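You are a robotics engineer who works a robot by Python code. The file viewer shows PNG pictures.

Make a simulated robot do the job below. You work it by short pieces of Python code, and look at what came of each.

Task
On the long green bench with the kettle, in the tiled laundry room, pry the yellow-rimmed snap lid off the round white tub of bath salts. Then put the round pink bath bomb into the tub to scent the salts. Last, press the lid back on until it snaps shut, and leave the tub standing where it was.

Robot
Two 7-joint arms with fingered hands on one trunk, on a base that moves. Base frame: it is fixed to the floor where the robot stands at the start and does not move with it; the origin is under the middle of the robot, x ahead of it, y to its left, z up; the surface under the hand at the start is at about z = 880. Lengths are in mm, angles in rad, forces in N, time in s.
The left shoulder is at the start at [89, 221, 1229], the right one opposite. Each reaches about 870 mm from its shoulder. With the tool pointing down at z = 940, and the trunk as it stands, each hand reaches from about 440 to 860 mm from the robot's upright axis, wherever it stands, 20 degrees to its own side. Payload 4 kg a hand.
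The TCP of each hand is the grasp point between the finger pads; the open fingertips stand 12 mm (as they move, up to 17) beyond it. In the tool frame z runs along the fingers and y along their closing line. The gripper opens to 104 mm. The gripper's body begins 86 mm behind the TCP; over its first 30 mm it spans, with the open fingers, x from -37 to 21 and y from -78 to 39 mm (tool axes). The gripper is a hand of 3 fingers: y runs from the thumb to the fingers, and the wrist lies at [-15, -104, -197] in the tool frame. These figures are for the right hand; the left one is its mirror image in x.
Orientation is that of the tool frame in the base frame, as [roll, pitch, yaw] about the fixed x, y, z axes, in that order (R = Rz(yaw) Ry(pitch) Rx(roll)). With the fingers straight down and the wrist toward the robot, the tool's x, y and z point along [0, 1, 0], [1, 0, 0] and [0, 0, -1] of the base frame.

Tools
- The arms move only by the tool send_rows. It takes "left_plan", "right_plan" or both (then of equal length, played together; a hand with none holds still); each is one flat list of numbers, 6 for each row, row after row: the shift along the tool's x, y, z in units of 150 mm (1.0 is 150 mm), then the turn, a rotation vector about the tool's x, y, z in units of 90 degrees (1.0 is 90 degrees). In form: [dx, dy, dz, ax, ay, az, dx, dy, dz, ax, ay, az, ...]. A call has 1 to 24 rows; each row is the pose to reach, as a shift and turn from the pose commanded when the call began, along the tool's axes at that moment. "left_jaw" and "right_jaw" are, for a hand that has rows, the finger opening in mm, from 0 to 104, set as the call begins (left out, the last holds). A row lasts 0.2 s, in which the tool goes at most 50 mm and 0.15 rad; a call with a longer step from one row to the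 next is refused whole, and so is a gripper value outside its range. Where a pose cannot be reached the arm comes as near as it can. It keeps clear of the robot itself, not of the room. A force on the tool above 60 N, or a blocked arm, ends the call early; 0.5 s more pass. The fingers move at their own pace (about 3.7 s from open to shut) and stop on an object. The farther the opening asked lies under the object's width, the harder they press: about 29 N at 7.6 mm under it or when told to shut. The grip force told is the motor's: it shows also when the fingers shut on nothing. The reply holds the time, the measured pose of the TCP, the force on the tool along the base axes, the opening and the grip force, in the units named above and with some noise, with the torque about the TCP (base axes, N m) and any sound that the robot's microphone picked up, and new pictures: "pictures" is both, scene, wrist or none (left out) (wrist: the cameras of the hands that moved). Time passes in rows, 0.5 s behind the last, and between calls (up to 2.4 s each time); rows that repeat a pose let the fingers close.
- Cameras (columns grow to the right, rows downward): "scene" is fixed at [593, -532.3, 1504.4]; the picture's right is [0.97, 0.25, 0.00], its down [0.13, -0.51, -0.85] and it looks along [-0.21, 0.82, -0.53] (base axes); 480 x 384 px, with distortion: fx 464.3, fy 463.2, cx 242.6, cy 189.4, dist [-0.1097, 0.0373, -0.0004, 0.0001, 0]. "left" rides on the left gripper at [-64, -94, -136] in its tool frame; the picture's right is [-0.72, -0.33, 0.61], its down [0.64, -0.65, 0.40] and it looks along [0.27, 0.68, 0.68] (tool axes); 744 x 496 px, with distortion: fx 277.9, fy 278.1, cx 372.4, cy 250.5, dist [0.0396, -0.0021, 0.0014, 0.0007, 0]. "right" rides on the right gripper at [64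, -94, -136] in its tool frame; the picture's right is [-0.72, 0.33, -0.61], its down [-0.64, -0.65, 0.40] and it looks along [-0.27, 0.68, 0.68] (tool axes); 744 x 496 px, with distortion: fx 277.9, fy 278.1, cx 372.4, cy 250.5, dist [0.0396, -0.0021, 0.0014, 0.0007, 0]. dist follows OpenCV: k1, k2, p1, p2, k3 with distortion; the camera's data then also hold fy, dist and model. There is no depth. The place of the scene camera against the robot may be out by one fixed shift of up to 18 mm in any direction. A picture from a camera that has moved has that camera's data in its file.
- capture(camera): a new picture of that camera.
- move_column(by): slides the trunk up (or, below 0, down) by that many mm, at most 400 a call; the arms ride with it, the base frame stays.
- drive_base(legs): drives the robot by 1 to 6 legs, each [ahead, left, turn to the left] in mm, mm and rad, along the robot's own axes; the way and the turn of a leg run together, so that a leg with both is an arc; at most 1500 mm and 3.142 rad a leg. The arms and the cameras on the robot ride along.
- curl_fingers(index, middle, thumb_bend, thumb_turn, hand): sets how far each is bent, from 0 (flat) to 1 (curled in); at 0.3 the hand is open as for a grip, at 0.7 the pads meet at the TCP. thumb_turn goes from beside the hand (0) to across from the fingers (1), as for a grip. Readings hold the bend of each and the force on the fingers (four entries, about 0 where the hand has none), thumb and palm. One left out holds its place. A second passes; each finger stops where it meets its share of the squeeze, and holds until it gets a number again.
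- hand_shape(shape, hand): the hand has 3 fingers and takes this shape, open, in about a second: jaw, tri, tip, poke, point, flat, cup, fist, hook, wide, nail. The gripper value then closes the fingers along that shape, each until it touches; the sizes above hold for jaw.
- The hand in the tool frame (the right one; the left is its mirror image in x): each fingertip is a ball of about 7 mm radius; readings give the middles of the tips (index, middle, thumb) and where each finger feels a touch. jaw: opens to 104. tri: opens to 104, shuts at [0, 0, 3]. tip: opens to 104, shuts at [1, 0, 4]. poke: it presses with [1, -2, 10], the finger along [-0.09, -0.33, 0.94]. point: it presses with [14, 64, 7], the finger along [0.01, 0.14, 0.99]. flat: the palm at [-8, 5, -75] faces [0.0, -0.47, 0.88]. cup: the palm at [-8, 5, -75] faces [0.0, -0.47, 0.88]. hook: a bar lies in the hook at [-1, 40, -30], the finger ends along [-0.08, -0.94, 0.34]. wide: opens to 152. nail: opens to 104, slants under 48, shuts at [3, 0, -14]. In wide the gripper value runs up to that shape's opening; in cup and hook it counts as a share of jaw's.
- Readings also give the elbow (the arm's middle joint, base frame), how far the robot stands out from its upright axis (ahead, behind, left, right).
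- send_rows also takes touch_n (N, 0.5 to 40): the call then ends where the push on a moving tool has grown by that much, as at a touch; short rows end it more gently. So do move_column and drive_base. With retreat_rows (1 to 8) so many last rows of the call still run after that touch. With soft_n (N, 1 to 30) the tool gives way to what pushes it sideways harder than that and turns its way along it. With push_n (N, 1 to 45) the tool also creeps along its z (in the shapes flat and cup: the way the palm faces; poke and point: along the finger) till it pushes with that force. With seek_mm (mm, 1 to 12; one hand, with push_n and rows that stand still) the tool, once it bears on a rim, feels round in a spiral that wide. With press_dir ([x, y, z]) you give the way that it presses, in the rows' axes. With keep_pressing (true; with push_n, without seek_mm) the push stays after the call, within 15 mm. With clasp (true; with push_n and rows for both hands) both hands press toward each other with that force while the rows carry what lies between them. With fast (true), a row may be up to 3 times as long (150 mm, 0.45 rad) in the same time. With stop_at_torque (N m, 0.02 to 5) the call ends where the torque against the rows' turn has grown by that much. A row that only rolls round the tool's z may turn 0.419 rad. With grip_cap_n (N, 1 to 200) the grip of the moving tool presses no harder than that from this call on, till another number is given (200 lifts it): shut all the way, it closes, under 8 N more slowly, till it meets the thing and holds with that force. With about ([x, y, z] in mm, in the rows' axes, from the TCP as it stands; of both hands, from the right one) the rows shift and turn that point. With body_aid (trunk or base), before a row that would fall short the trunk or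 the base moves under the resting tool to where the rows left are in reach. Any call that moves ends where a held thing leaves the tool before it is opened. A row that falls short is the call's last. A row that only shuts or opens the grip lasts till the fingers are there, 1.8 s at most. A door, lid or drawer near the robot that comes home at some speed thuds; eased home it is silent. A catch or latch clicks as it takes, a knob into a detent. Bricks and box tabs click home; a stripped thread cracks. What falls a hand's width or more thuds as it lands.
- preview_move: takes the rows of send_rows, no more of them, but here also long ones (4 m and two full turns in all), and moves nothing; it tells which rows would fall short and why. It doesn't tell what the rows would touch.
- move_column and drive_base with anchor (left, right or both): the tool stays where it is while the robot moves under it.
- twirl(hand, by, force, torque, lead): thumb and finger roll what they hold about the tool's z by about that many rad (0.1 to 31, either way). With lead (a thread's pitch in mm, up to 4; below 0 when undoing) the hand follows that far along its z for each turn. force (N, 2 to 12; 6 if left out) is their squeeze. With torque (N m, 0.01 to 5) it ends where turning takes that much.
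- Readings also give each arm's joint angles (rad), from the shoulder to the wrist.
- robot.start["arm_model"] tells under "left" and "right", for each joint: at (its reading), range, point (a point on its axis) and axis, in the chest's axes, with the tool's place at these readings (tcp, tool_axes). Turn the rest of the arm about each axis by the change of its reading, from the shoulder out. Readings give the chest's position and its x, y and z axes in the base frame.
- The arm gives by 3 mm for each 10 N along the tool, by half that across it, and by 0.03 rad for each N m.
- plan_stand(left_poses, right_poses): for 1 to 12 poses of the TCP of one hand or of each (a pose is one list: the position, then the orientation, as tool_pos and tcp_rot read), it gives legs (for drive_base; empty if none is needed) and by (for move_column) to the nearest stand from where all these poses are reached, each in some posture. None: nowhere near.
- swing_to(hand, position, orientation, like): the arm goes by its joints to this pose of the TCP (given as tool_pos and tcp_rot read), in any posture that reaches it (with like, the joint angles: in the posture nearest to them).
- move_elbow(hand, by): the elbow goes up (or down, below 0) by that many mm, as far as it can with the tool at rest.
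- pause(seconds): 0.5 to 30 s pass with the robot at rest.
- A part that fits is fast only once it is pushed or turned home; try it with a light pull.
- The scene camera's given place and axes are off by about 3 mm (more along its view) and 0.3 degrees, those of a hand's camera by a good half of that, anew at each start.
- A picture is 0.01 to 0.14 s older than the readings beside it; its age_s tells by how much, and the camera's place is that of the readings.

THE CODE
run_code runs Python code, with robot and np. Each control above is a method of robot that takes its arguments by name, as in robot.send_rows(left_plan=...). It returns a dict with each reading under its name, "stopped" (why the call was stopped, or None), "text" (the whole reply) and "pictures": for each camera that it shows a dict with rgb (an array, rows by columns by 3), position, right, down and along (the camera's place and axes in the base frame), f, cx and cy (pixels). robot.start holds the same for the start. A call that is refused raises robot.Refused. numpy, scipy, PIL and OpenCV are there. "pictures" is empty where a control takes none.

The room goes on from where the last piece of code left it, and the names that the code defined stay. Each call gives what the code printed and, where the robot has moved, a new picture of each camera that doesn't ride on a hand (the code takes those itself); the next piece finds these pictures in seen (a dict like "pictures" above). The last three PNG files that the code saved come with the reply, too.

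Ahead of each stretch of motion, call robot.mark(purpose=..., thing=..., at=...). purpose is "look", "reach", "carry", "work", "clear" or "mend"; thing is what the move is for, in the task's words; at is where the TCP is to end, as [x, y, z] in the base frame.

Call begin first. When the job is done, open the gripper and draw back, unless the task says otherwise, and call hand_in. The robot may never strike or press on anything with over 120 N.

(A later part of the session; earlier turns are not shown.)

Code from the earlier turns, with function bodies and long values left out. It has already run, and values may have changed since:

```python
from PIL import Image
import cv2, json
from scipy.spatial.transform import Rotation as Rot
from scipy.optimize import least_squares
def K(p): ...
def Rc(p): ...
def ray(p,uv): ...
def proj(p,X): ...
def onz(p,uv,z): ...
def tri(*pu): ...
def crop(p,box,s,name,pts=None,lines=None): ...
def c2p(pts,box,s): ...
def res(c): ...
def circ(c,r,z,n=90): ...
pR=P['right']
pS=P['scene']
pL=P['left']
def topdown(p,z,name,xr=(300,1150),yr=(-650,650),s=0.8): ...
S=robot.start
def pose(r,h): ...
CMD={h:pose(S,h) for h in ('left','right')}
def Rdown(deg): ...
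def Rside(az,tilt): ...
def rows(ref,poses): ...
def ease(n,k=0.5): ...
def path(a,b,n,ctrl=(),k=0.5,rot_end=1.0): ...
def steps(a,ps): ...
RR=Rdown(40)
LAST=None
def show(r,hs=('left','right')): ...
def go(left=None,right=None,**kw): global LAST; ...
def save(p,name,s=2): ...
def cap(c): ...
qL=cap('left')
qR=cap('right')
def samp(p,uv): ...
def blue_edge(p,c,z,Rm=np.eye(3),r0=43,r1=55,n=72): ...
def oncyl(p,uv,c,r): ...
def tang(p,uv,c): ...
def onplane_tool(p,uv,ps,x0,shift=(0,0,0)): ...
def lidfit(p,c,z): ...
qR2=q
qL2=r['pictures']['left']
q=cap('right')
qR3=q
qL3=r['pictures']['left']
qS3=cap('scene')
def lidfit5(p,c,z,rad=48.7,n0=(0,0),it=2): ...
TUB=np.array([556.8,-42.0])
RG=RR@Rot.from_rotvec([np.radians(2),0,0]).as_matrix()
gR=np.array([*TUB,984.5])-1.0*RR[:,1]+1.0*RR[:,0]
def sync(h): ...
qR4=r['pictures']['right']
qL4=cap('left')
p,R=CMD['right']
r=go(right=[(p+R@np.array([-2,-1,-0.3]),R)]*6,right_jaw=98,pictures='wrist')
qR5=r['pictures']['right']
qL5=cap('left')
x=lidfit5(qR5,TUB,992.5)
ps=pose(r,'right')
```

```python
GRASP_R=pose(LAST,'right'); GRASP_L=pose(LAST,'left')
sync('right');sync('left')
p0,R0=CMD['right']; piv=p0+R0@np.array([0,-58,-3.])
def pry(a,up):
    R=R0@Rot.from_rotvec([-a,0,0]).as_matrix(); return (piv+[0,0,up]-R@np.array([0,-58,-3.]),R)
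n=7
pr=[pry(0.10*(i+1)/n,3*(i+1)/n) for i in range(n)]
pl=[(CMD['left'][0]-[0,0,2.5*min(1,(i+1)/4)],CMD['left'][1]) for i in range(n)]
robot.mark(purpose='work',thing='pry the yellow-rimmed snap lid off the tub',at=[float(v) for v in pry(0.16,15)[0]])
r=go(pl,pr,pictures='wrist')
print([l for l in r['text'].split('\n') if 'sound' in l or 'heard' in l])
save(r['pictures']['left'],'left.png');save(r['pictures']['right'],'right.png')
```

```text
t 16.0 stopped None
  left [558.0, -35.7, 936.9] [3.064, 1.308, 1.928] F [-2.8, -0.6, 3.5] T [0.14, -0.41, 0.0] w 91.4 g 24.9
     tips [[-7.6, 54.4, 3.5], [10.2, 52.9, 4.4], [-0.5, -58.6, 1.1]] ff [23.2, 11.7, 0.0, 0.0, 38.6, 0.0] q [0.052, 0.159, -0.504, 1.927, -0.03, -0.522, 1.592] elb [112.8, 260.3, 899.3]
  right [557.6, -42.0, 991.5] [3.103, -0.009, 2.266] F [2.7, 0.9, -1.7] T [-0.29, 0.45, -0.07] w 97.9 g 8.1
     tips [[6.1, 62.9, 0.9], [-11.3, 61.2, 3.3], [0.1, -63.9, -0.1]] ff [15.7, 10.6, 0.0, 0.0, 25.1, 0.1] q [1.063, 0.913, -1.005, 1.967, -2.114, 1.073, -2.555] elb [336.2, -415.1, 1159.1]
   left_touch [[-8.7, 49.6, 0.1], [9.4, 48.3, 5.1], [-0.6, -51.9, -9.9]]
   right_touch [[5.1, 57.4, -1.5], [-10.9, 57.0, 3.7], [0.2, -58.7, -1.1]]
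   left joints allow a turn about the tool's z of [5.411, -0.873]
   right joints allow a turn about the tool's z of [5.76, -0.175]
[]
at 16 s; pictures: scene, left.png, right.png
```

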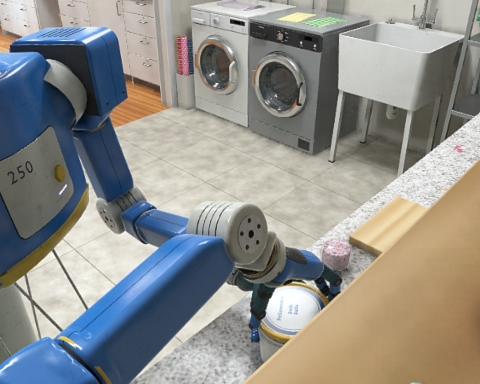

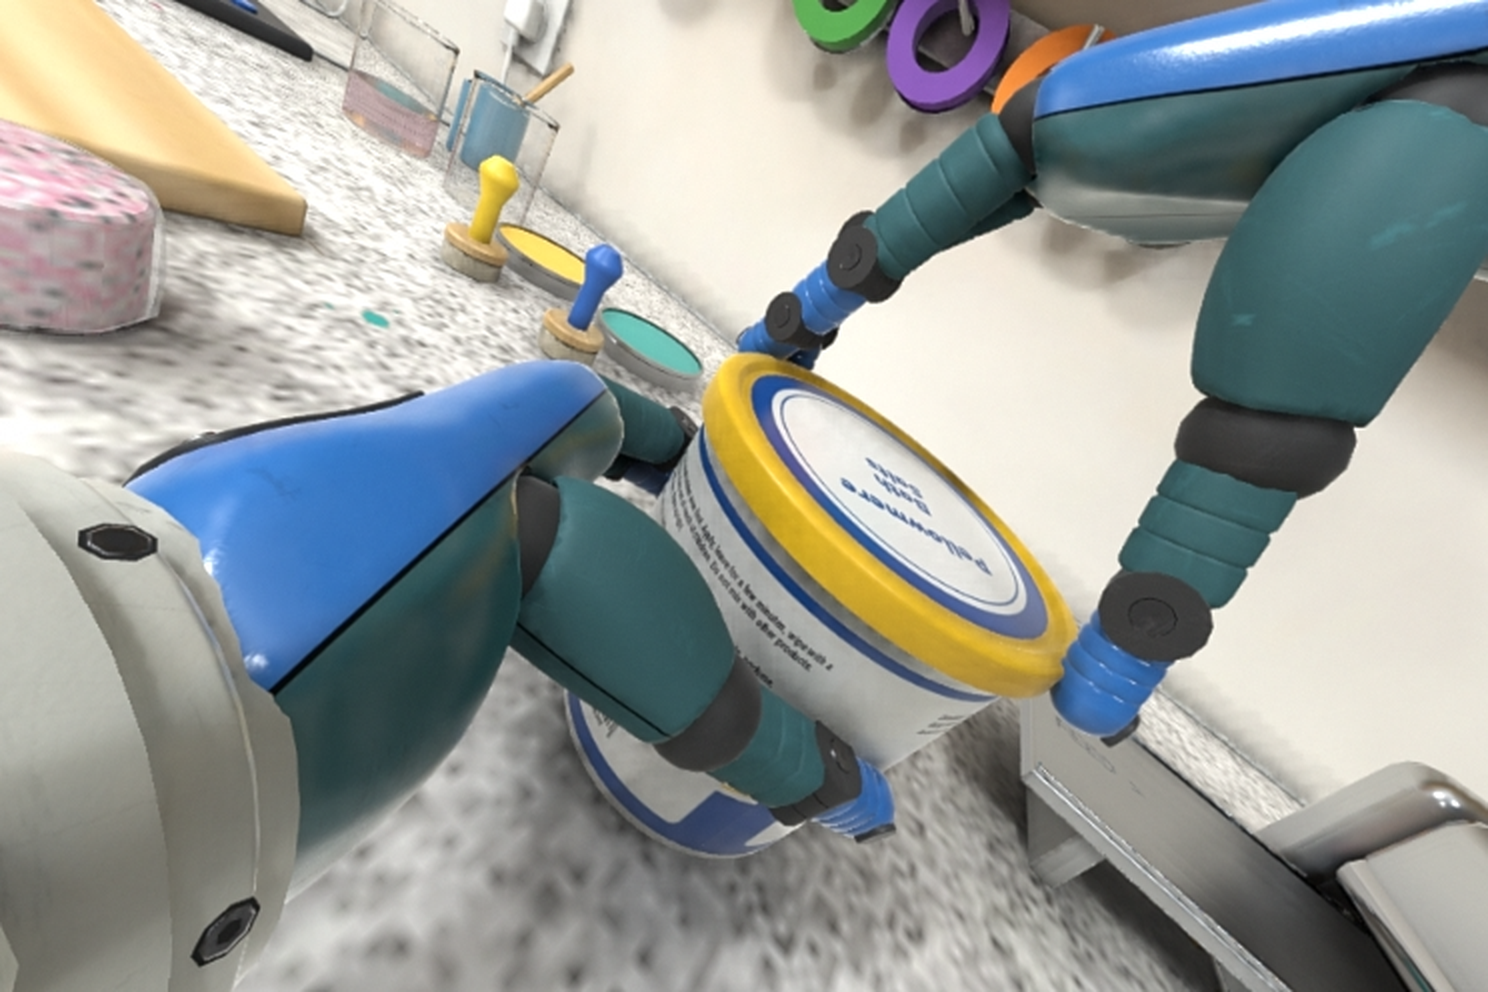

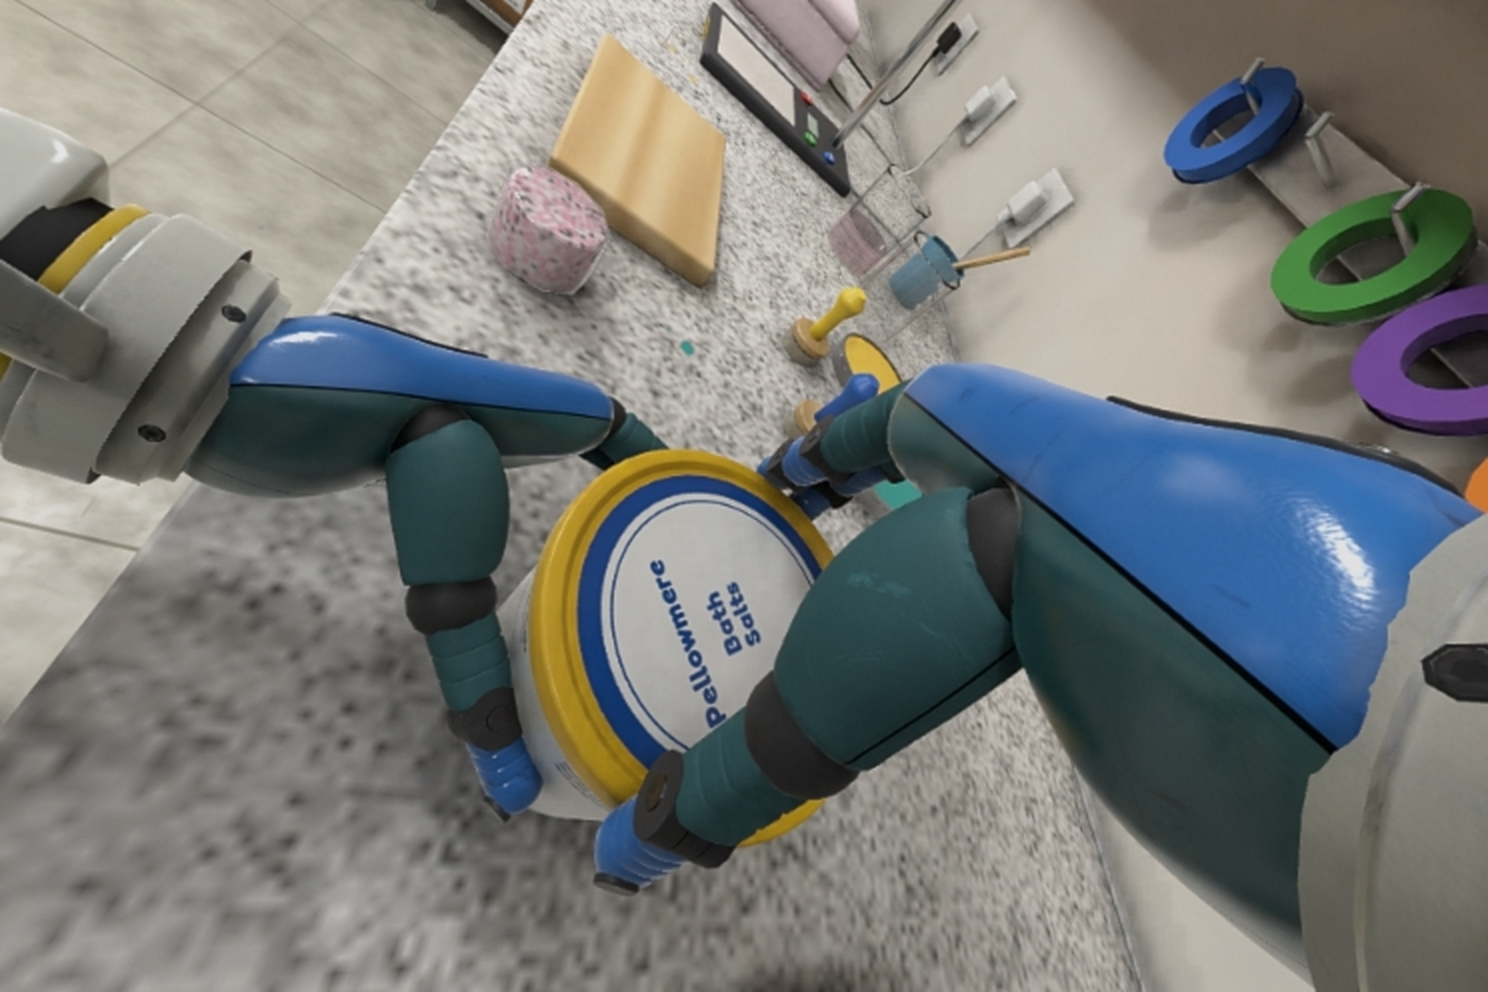

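```python
qR6=r['pictures']['right'];qL6=r['pictures']['left']
def inner_edge(p,c,Rm,r0=41.5,r1=47,n=144):
    # white -> blue boundary (inner edge of the blue ring)
    out=[]
    for a in np.linspace(0,2*np.pi,n,endpoint=False):
        rs=np.linspace(36,57,120); X=np.array(c)+(np.c_[rs*np.cos(a),rs*np.sin(a),0*rs])@Rm.T
        uv=proj(p,X)
        if uv.min()<1 or uv[:,0].max()>p['rgb'].shape[1]-2 or uv[:,1].max()>p['rgb'].shape[0]-2: continue
        v=samp(p,uv); g=v[:,0]-v[:,2]
        yi=np.where(g>60)[0]
        if len(yi)==0: continue
        j=yi[0]
        if j<20: continue
        i0=g[:j].argmin()
        if g[i0]>-20 or v[:i0+1,0].max()<110: continue
        th=(g[i0]+g[j:j+12].max())/2; i=i0+np.argmax(g[i0:]>th); w=(th-g[i-1])/(g[i]-g[i-1]); out.append(uv[i-1]*(1-w)+uv[i]*w)
    return np.array(out)
def lidfit5(p,c,z,rad=48.7,n0=(0,0),it=3):
    x=np.array([c[0],c[1],z,*n0],float)
    for k in range(it):
        n=np.array([x[3],x[4],1]);n/=np.linalg.norm(n)
        Rm=Rot.align_vectors([n],[[0,0,1]])[0].as_matrix()
        b=inner_edge(p,x[:3],Rm); D=np.array([ray(p,u)[1] for u in b]); o=np.array(p['position'])
        def f(x):
            n=np.array([x[3],x[4],1]); t=((x[:3]-o)@n)/(D@n); return np.linalg.norm(o+D*t[:,None]-x[:3],axis=1)-rad
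        s=least_squares(f,x,loss='cauchy',f_scale=.5 if k==0 else .15); x=s.x
    return x.round(3),len(b),round(float(np.median(abs(s.fun))),2)
def intool(p,x):
    # pose relative to the hand camera -> tool frame (nominal mount)
    M=np.array([[-0.72,0.33,-0.61],[-0.64,-0.65,0.40],[-0.27,0.68,0.68]]); M=Rc(pR)@pose(S,'right')[1]
    Rt=Rc(p).T@M; pt=np.array(p['position'])-Rt@(pose(S,'right')[1].T@(pR['position']-pose(S,'right')[0]))
    return (Rt.T@(x[:3]-pt)).round(1),(Rt.T@np.array([x[3],x[4],1])).round(3)
for q in (qR3,qR4,qR5,qR6):
    x=lidfit5(q,TUB,993);print(x,intool(q,x[0]))
```

```text
(array([556.365, -42.654, 992.03 ,   0.006,  -0.008]), 123, 0.04) (array([-6.7, -9.3, 59.5]), array([-0.015,  0.002, -1.   ]))
(array([558.296, -43.126, 991.867,   0.003,  -0.009]), 88, 0.02) (array([ -2.7,   0.4, -10.7]), array([ 0.   , -0.042, -0.999]))
(array([554.807, -44.168, 992.776,  -0.009,  -0.004]), 82, 0.02) (array([-0.5, -3. , -8. ]), array([ 0.013, -0.041, -0.999]))
(array([555.067, -44.723, 994.61 ,  -0.033,  -0.03 ]), 82, 0.03) (array([-0.8, -1.8, -4.2]), array([ 0.01 , -0.007, -1.001]))
at 16 s; pictures: none, as the robot has not moved
```

```python
def view(p,target,fov,name,size=800,pts=None):
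    o=np.array(p['position']); a=np.array(target)-o; D=np.linalg.norm(a); a/=D; rt=np.cross(a,[0,0,1.]); rt/=np.linalg.norm(rt); dn=np.cross(a,rt)
    g=(np.arange(size)-size/2)/size*fov; U,V=np.meshgrid(g,g[size//8:-size//8]); W=np.array(target)+U[...,None]*rt+V[...,None]*dn
    c=(W.reshape(-1,3)-o)@Rc(p).T; xn=c[:,0]/c[:,2];yn=c[:,1]/c[:,2];r2=xn**2+yn**2;k1,k2,p1,p2,k3=p['dist'];f=1+k1*r2+k2*r2*r2
    u=(xn*f+2*p1*xn*yn+p2*(r2+2*xn*xn))*p['f']+p['cx']; v=(yn*f+p1*(r2+2*yn*yn)+2*p2*xn*yn)*p['fy']+p['cy']
    im=cv2.remap(np.ascontiguousarray(p['rgb']),u.reshape(U.shape).astype('f4'),v.reshape(U.shape).astype('f4'),cv2.INTER_CUBIC)
    if pts is not None:
        for X in pts:
            d=X-o; d=d*D/(d@a); cv2.circle(im,(int(d@rt/fov*size+size/2),int(d@dn/fov*size+size/2-size//8)),2,(255,0,0),-1)
    Image.fromarray(im).save(name)
p,R=pose(LAST,'right'); tips=np.array(LAST['right_fingertips']+LAST['right_touch'])@R.T+p
view(qL5,[556,-43,995],190,'a.png',1200);view(qL6,[556,-43,995],190,'b.png',1200,tips)
crop(qR6,(350,190,460,290),8,'c.png',proj(qR6,tips))
print(LAST['right_bend'])
```

```text
[0.27, 0.29, 0.34, 0.97]
at 16 s; pictures: a.png, b.png, c.png
```

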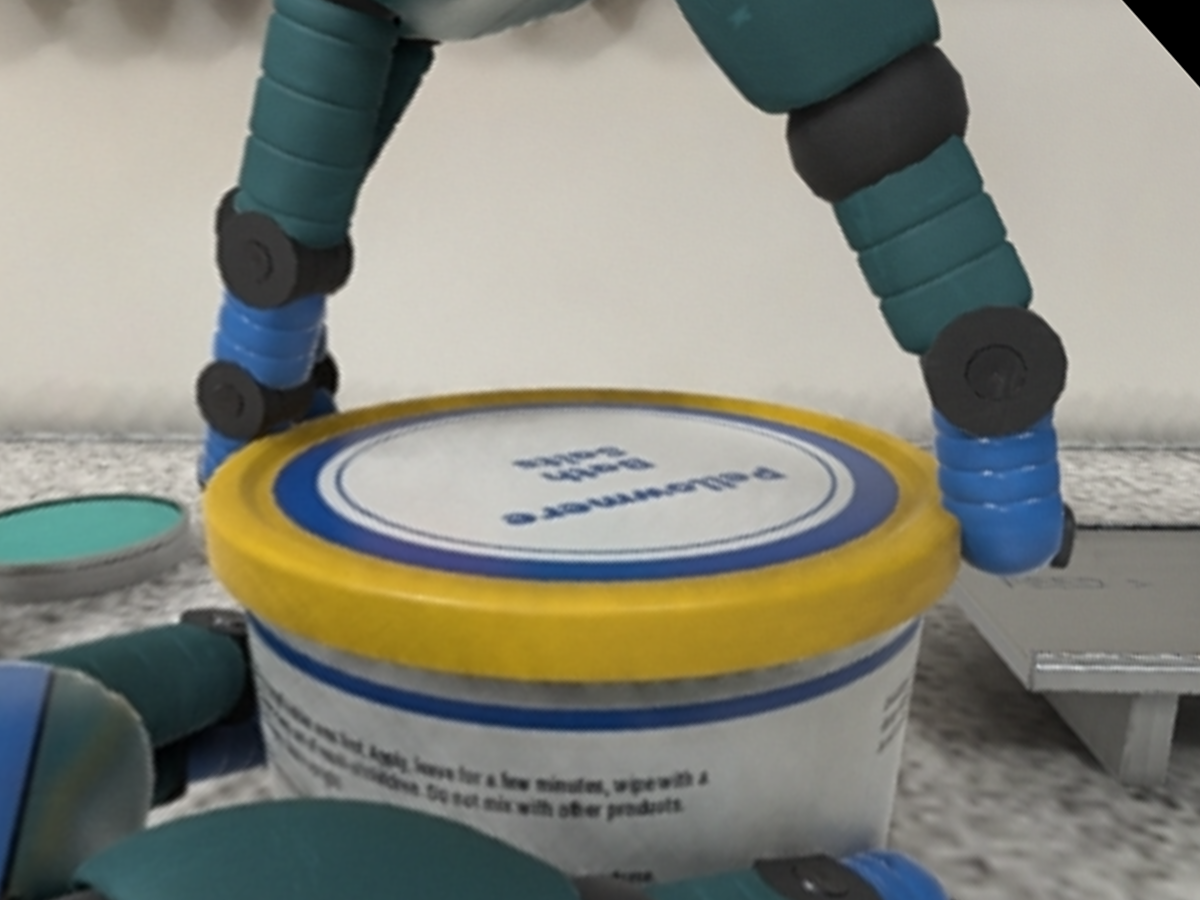

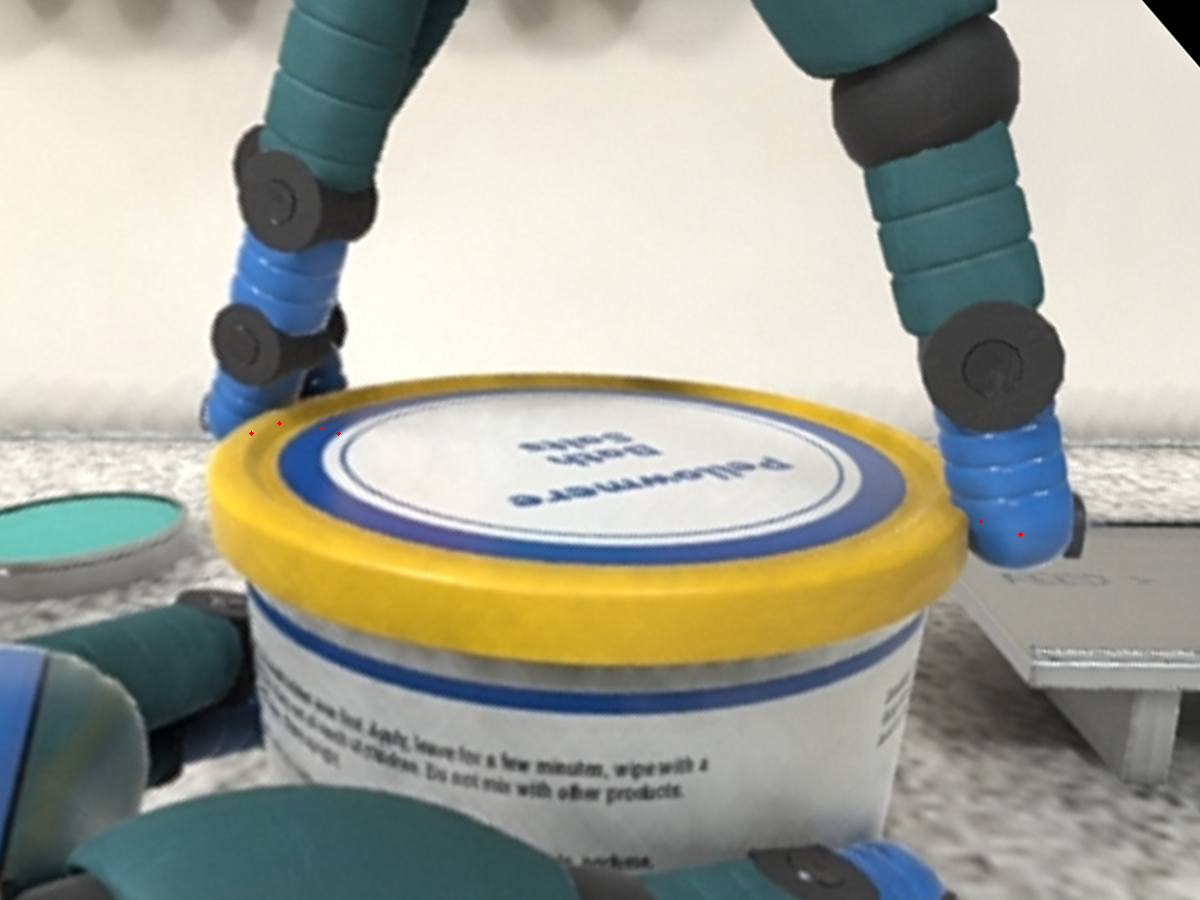

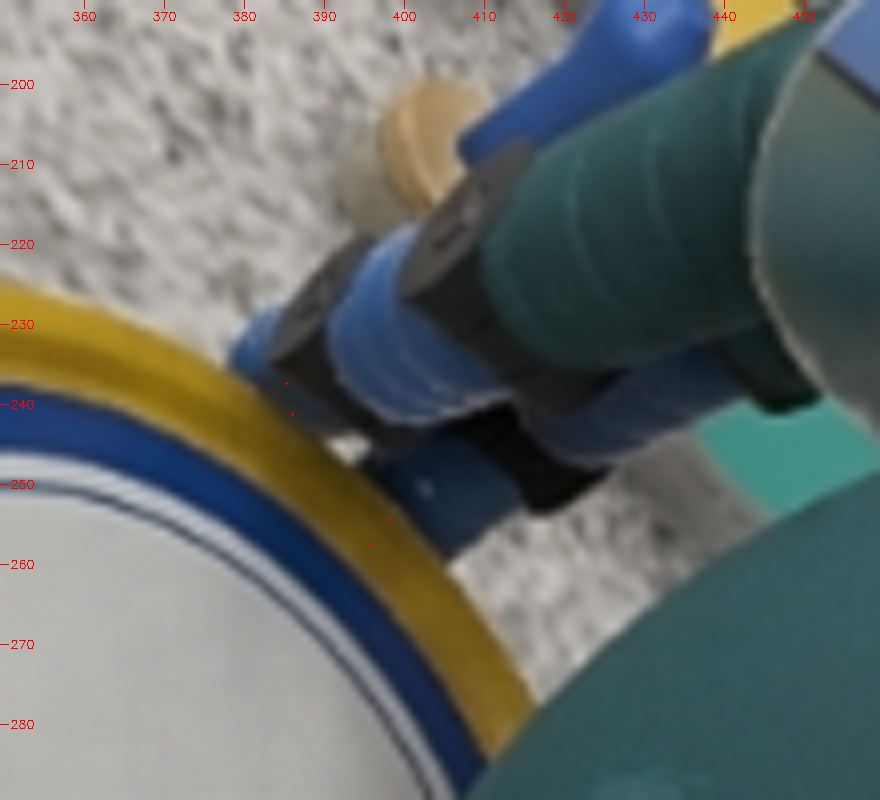

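```python
ax=R0[:,0].copy(); pL0,RL0=CMD['left']
def holdL(dn,a): return (pL0-[0,0,dn],Rot.from_rotvec(ax*a).as_matrix()@RL0)
ts=[0.02,0.1,0.3,0.5,0.7,0.87,1]
pr=[pry(0.10+0.03*t,3+4*t) for t in ts]; pl=[holdL(3.5*t,0.05*t) for t in ts]
r=go(pl,pr,left_jaw=72,right_jaw=80,pictures='wrist')
def look(r,tg=(556,-43,995),z=993):
    global qRn,qLn
    qRn=r['pictures'].get('right') or cap('right');qLn=r['pictures'].get('left') or cap('left')
    view(qLn,list(tg),230,'a.png',1100);save(qRn,'right.png')
    try:
        x=lidfit5(qRn,TUB,z);print(x,intool(qRn,x[0]))
    except Exception as e: print(e)
look(r)
```

```text
t 18.0 stopped None
  left [559.2, -37.8, 934.8] [-3.04, 1.323, 2.105] F [-1.1, -0.8, 5.9] T [0.29, -0.48, 0.06] w 91.3 g 29.6
     tips [[-7.0, 54.0, 2.9], [9.8, 52.9, 4.5], [-0.5, -58.6, 1.1]] ff [26.9, 13.8, 0.0, 0.1, 41.6, 0.0] q [0.054, 0.155, -0.499, 1.918, -0.002, -0.532, 1.607] elb [113.1, 261.5, 899.1]
  right [557.6, -41.1, 999.2] [3.051, -0.007, 2.265] F [1.1, 0.9, 1.8] T [0.03, 0.09, -0.01] w 104.2 g 28.6
     tips [[7.4, 59.9, 1.8], [-11.4, 60.2, 4.2], [0.9, -63.9, 0.5]] ff [24.8, 12.3, 0.1, 0.0, 35.2, 0.0] q [1.03, 0.927, -0.974, 1.998, -2.155, 1.049, -2.543] elb [331.5, -417.3, 1154.4]
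   left_touch [[-7.6, 49.0, -0.3], [9.5, 49.3, 4.5], [-2.2, -51.8, -10.8]]
   right_touch [[7.1, 56.4, 0.4], [-10.9, 56.3, 4.4], [-0.2, -60.1, 1.1]]
   left joints allow a turn about the tool's z of [5.411, -0.873]
   right joints allow a turn about the tool's z of [5.76, -0.175]
   heard pop
(array([552.589, -45.16 , 998.634,  -0.138,   0.019]), 83, 0.03) (array([-0.7, -3. , -1.9]), array([ 0.112, -0.005, -1.003]))
at 18 s; pictures: scene, a.png, right.png
```

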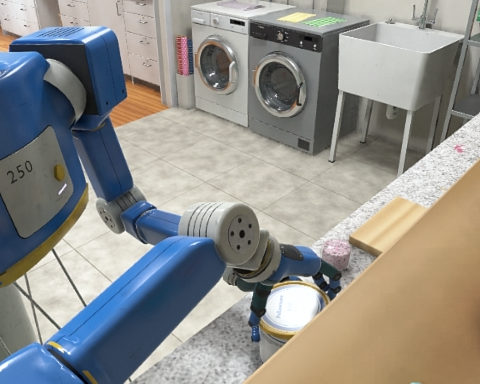

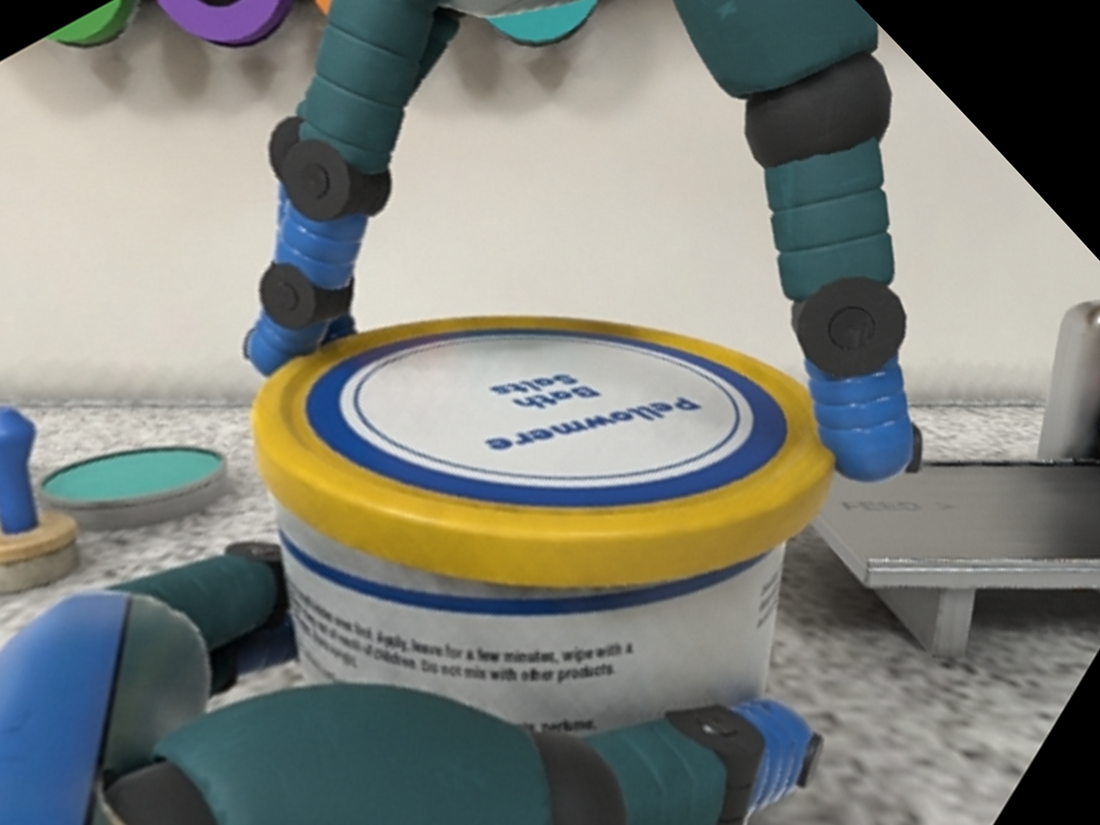

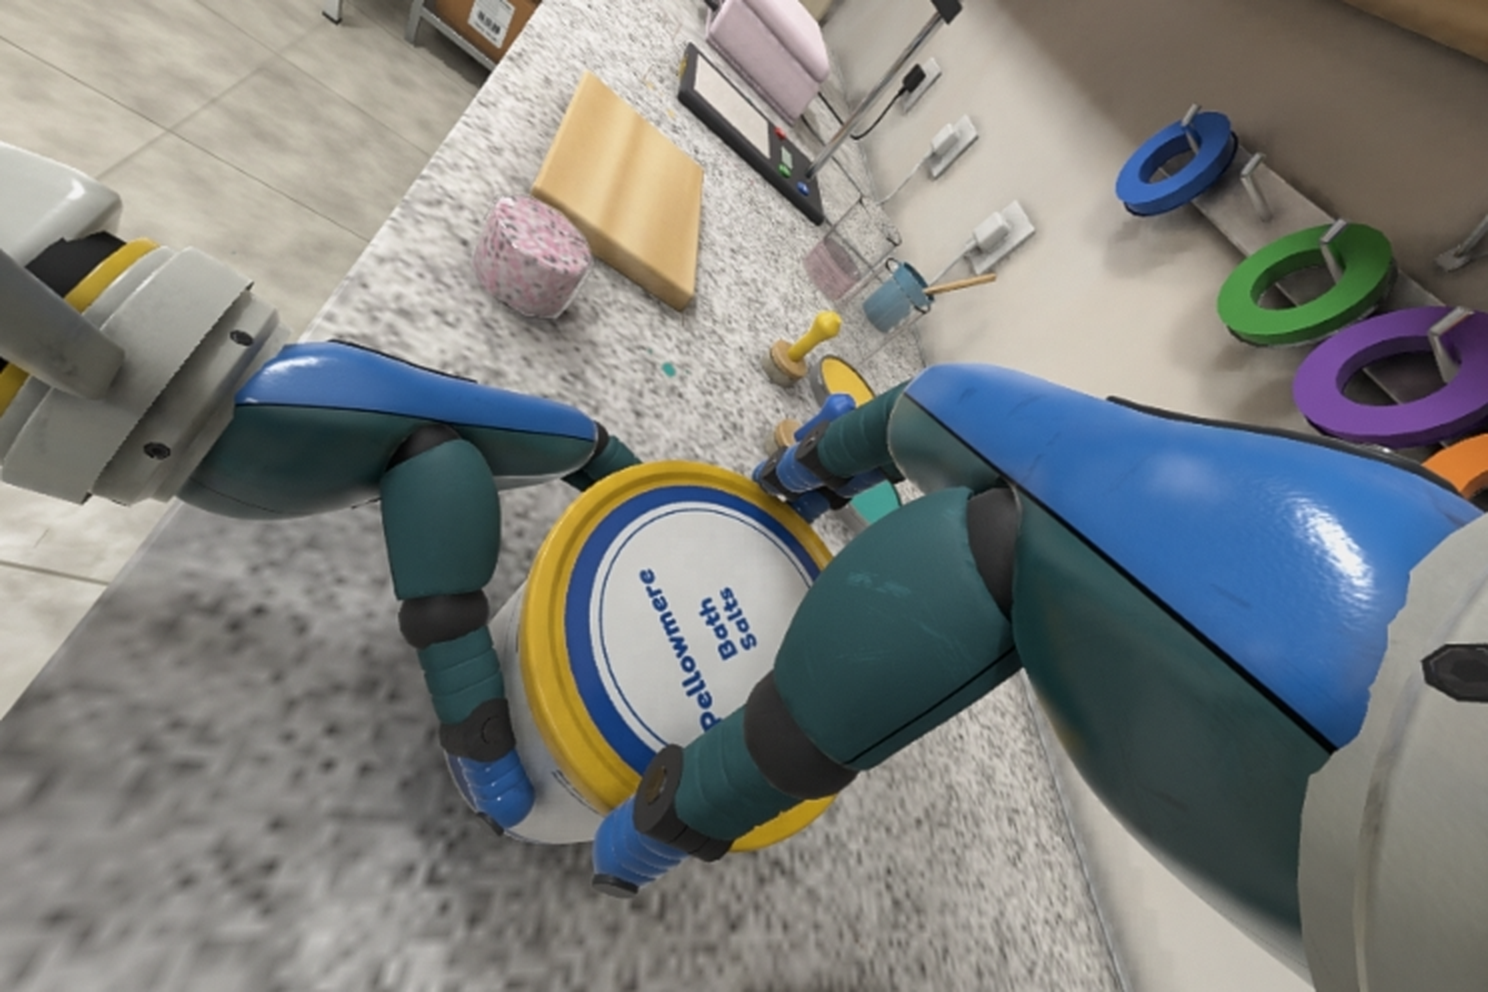

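```python
tgt=(CMD['right'][0]+[0,0,26],R0@Rot.from_rotvec([-0.06,0,0]).as_matrix())
robot.mark(purpose='carry',thing='yellow-rimmed snap lid, lifted off the tub',at=[float(v) for v in tgt[0]])
pr=path(CMD['right'],tgt,6,k=1.0); pl=path(CMD['left'],holdL(-1.5,0),6,k=1.0)
r=go(pl,pr,grip_cap_n=9,pictures='wrist')
look(r,z=1024)
```

```text
t 19.6 stopped None
  left [559.9, -37.2, 935.9] [-3.132, 1.307, 2.019] F [0.5, 0.2, -1.2] T [0.01, -0.08, 0.0] w 101.5 g 9.5
     tips [[-5.3, 50.7, 3.9], [11.1, 51.2, 3.9], [-0.4, -62.1, -0.7]] ff [7.5, 3.0, 0.1, 0.0, 10.0, 0.0] q [0.052, 0.154, -0.501, 1.925, -0.021, -0.539, 1.593] elb [114.3, 259.1, 902.4]
  right [556.1, -42.5, 1024.0] [3.114, -0.009, 2.269] F [-0.3, -0.4, 0.0] T [0.02, -0.01, -0.02] w 110.9 g 9.3
     tips [[7.5, 61.4, 2.4], [-10.3, 60.9, 3.0], [-1.4, -65.4, -1.9]] ff [6.4, 5.8, 0.0, 0.0, 12.3, 0.1] q [1.114, 0.92, -0.963, 1.967, -2.037, 1.136, -2.573] elb [341.3, -411.6, 1175.9]
   left_touch [[-5.7, 46.5, 0.3], [10.4, 44.5, 4.5], [-1.2, -57.4, -3.1]]
   right_touch [[5.8, 55.4, 2.6], [-9.9, 56.1, 2.6], [-0.8, -58.9, -3.5]]
   left joints allow a turn about the tool's z of [5.411, -0.873]
   right joints allow a turn about the tool's z of [6.283, -0.175]
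(array([ 557.104,  -46.206, 1026.504,   -0.188,    0.233]), 83, 0.02) (array([-1.3, -2.2, -3.8]), array([ 0.309,  0.029, -0.997]))
at 20 s; pictures: scene, a.png, right.png
```

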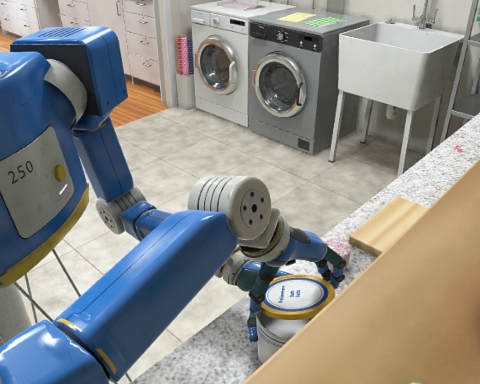

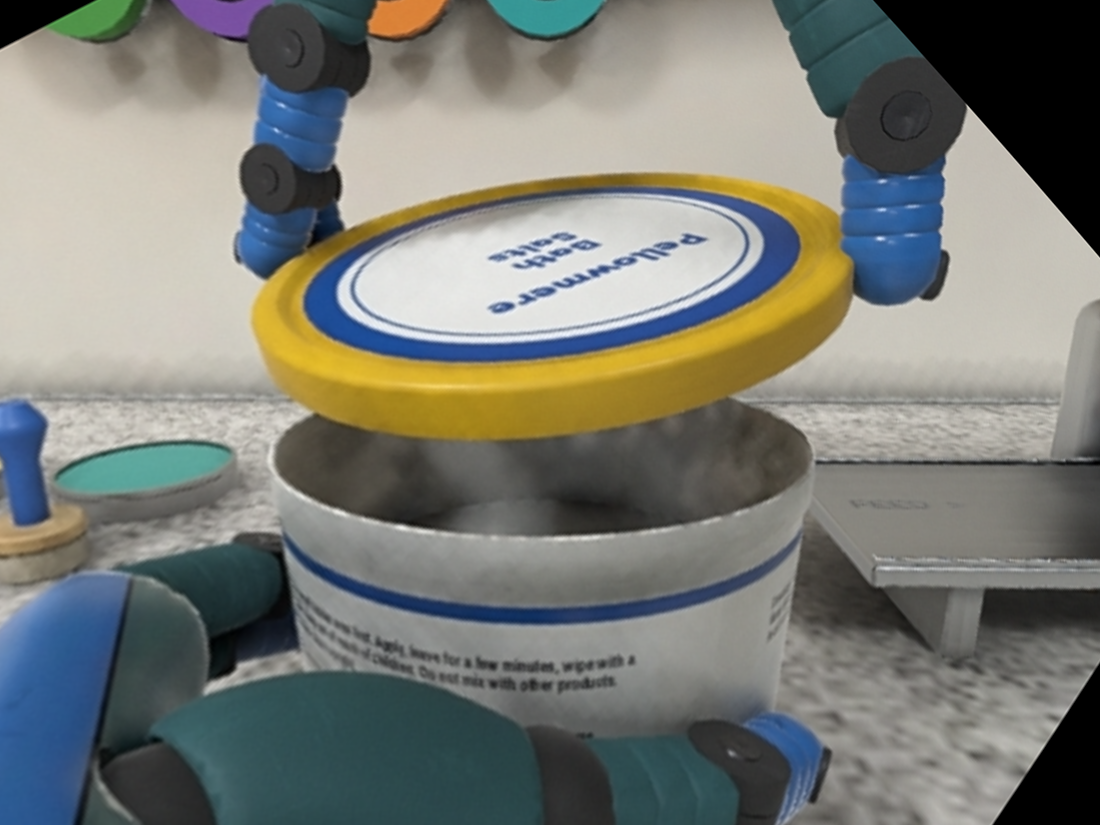

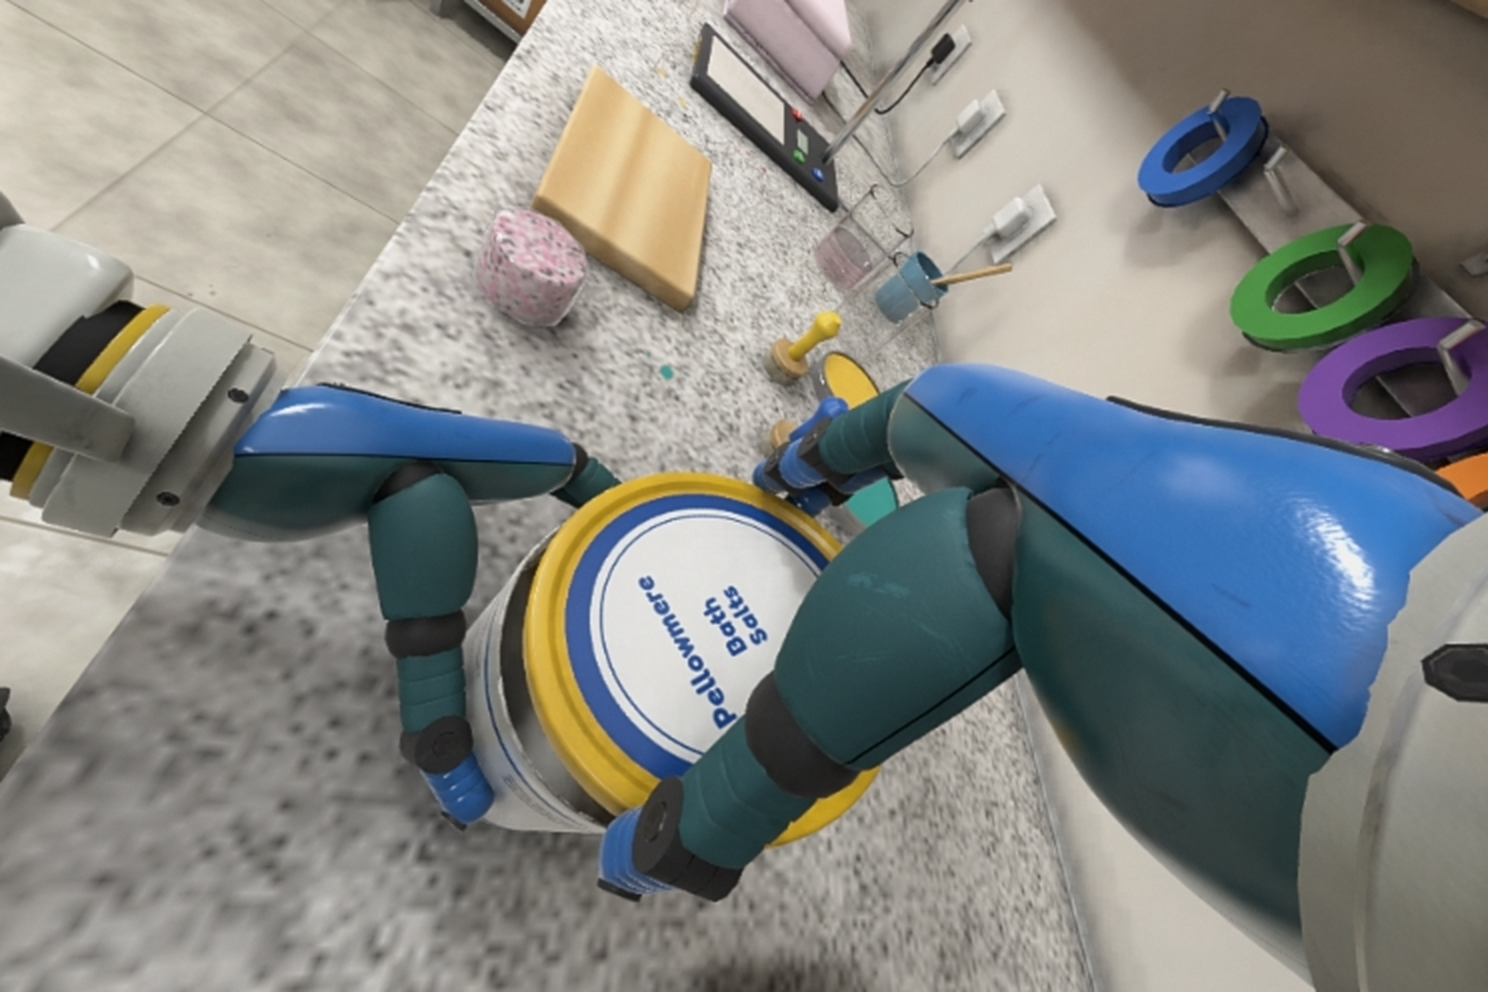

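```python
q=cap('right');x=lidfit5(q,(557,-46),1026.5,n0=(-.19,.23));print(x,intool(q,x[0]))
B0=[603,207,910]
view(qR3,B0,130,'a.png',700);view(qL3,B0,130,'b.png',700);view(pL,B0,130,'c.png',700);view(pR,B0,130,'d.png',700)
im=[np.array(Image.open(f'{k}.png')) for k in 'abcd']; 
import os
for k in 'abcd': os.remove(f'{k}.png')
Image.fromarray(np.vstack([np.hstack(im[:2]),np.hstack(im[2:])])).save('m.png')
print(tri((qR3,(326.3,198.3)),(qL3,(189.8,154.7)),(pR,(145.3,162.7)),(pL,(527.7,266))))
```

```text
(array([ 557.109,  -46.202, 1026.495,   -0.188,    0.233]), 83, 0.03) (array([-1.3, -2.2, -3.8]), array([ 0.309,  0.029, -0.997]))
(array([705.987, 156.641, 884.751]), [np.float64(1.567938982630541), np.float64(0.9295494701686926), np.float64(2.194073040179574), np.float64(3.0510704326328977)])
at 20 s; pictures: m.png
```

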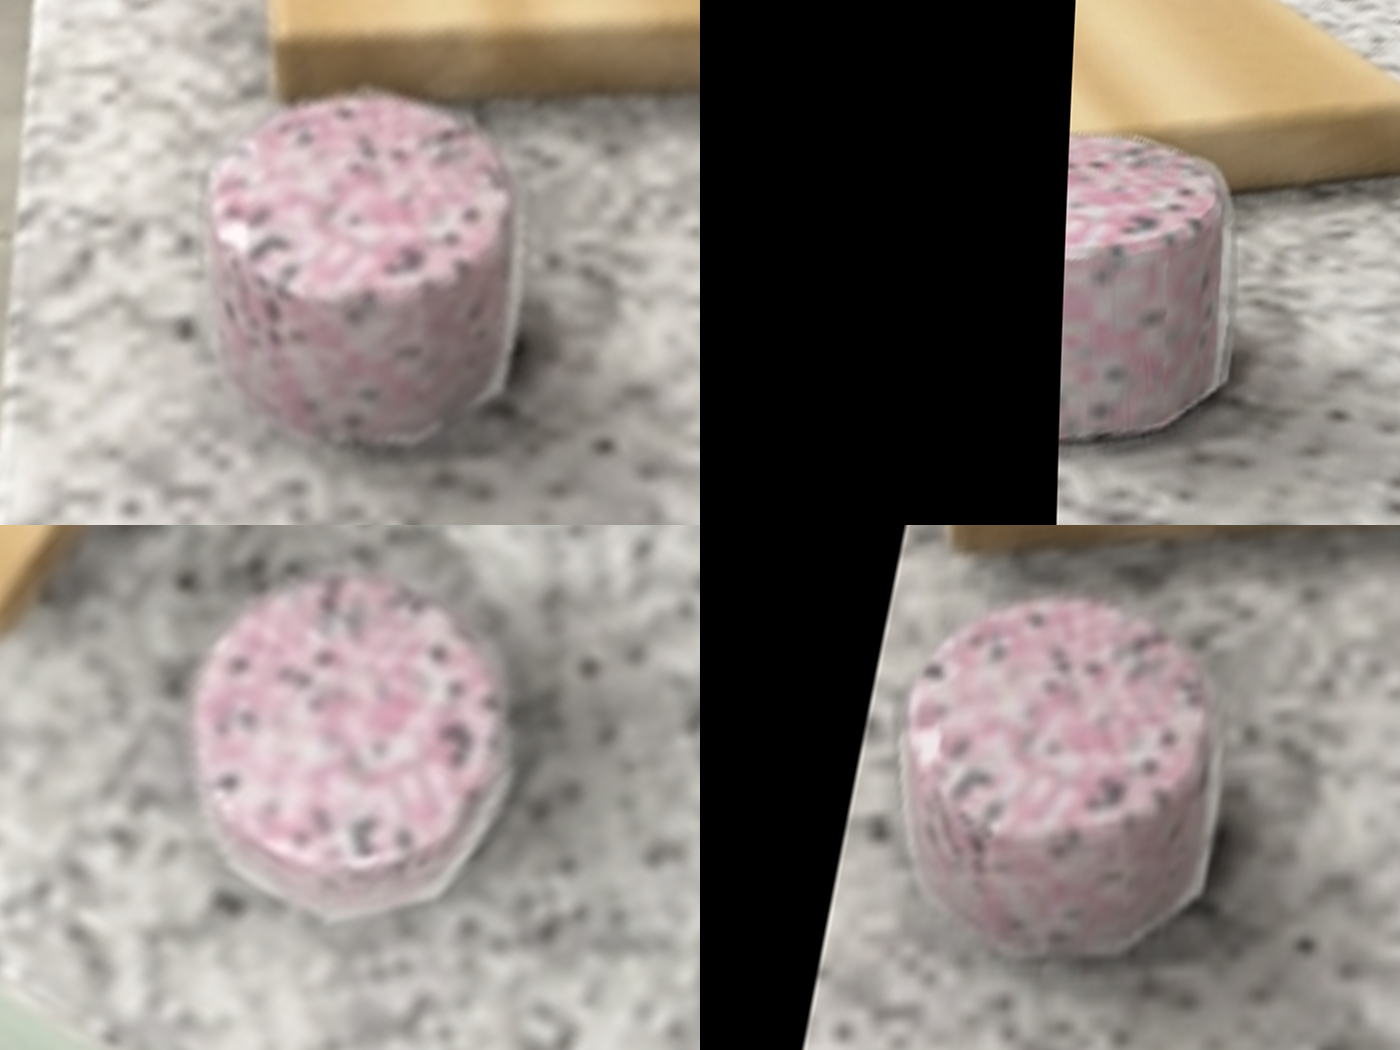

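```python
def vpix(p,target,fov,size,xy):
    o=np.array(p['position']); a=np.array(target)-o; a/=np.linalg.norm(a); rt=np.cross(a,[0,0,1.]); rt/=np.linalg.norm(rt); dn=np.cross(a,rt)
    return proj(p,np.array(target)+rt*(xy[0]-size/2)/size*fov+dn*(xy[1]+size//8-size/2)/size*fov)[0]
print('top',tri(*[(p,vpix(p,B0,130,700,xy)) for p,xy in ((qR3,(362,195)),(pL,(347,197)),(pR,(360,193)))]))
print('spot',tri(*[(p,vpix(p,B0,130,700,xy)) for p,xy in ((qR3,(405,262)),(pL,(458,218)),(pR,(405,268)),(qL3,(432,226)))]))
print('table',tri(*[(p,vpix(p,B0,130,700,xy)) for p,xy in ((qR3,(604,445)),(pL,(589,142)),(pR,(604,420)),(qL3,(637,415)))]))
print('board',[onz(qR3,np.array(u)/2,885).round() for u in ((525,246),(672,334))])
tg=[556,-43,995]
rim=[vpix(qLn,tg,230,1100,xy) for xy in ((315,412),(283,432),(271,460),(300,490),(380,521),(470,536),(560,539),(660,528),(760,501),(805,470),(812,452),(790,424),(735,399))]
for z in (988,990,992):
    X=np.array([onz(qLn,u,z)[:2] for u in rim]); s=least_squares(lambda c:np.linalg.norm(X-c[:2],axis=1)-c[2],[556,-43,54]); print(z,s.x,s.fun.std())
print([onz(qLn,vpix(qLn,tg,230,1100,(520,500)),z).round() for z in (940,950,960)])
```

```text
top (array([608.58 , 209.021, 924.44 ]), [np.float64(1.9375501618760043), np.float64(3.1264714915468885), np.float64(1.6038718913257293)])
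spot (array([605.49 , 189.627, 923.687]), [np.float64(1.8182517534737566), np.float64(3.601920547703885), np.float64(2.4788633945332292), np.float64(1.2572775070842281)])
table (array([632.927, 162.497, 884.607]), [np.float64(1.9071651026138825), np.float64(3.269911856002553), np.float64(2.395193481069965), np.float64(1.3511895409259636)])
board [array([636., 279., 885.]), array([747., 220., 885.])]
988 [567.533 -47.113  58.043] 0.4371847413135741
990 [561.449 -43.931  55.541] 0.4183405714293642
992 [555.366 -40.75   53.04 ] 0.3994964015451777
[array([639., -76., 940.]), array([617., -65., 950.]), array([594., -54., 960.])]
at 20 s; pictures: none, as the robot has not moved
```

```python
crop(pR,(235,295,435,496),5,'a.png');crop(qL,(520,350,744,496),5,'b.png')
print('tray corner',tri((pR,(262,329)),(qL,(543,397))),tri((pR,(310,306)),(qL,(541,350))))
```

```text
tray corner (array([ 570.133, -172.497,  917.599]), [np.float64(1.8523360567386284), np.float64(1.8523360567385536)]) (array([ 653.397, -222.888,  921.264]), [np.float64(0.29056875144428684), np.float64(0.2905687514443136)])
at 20 s; pictures: a.png, b.png
```

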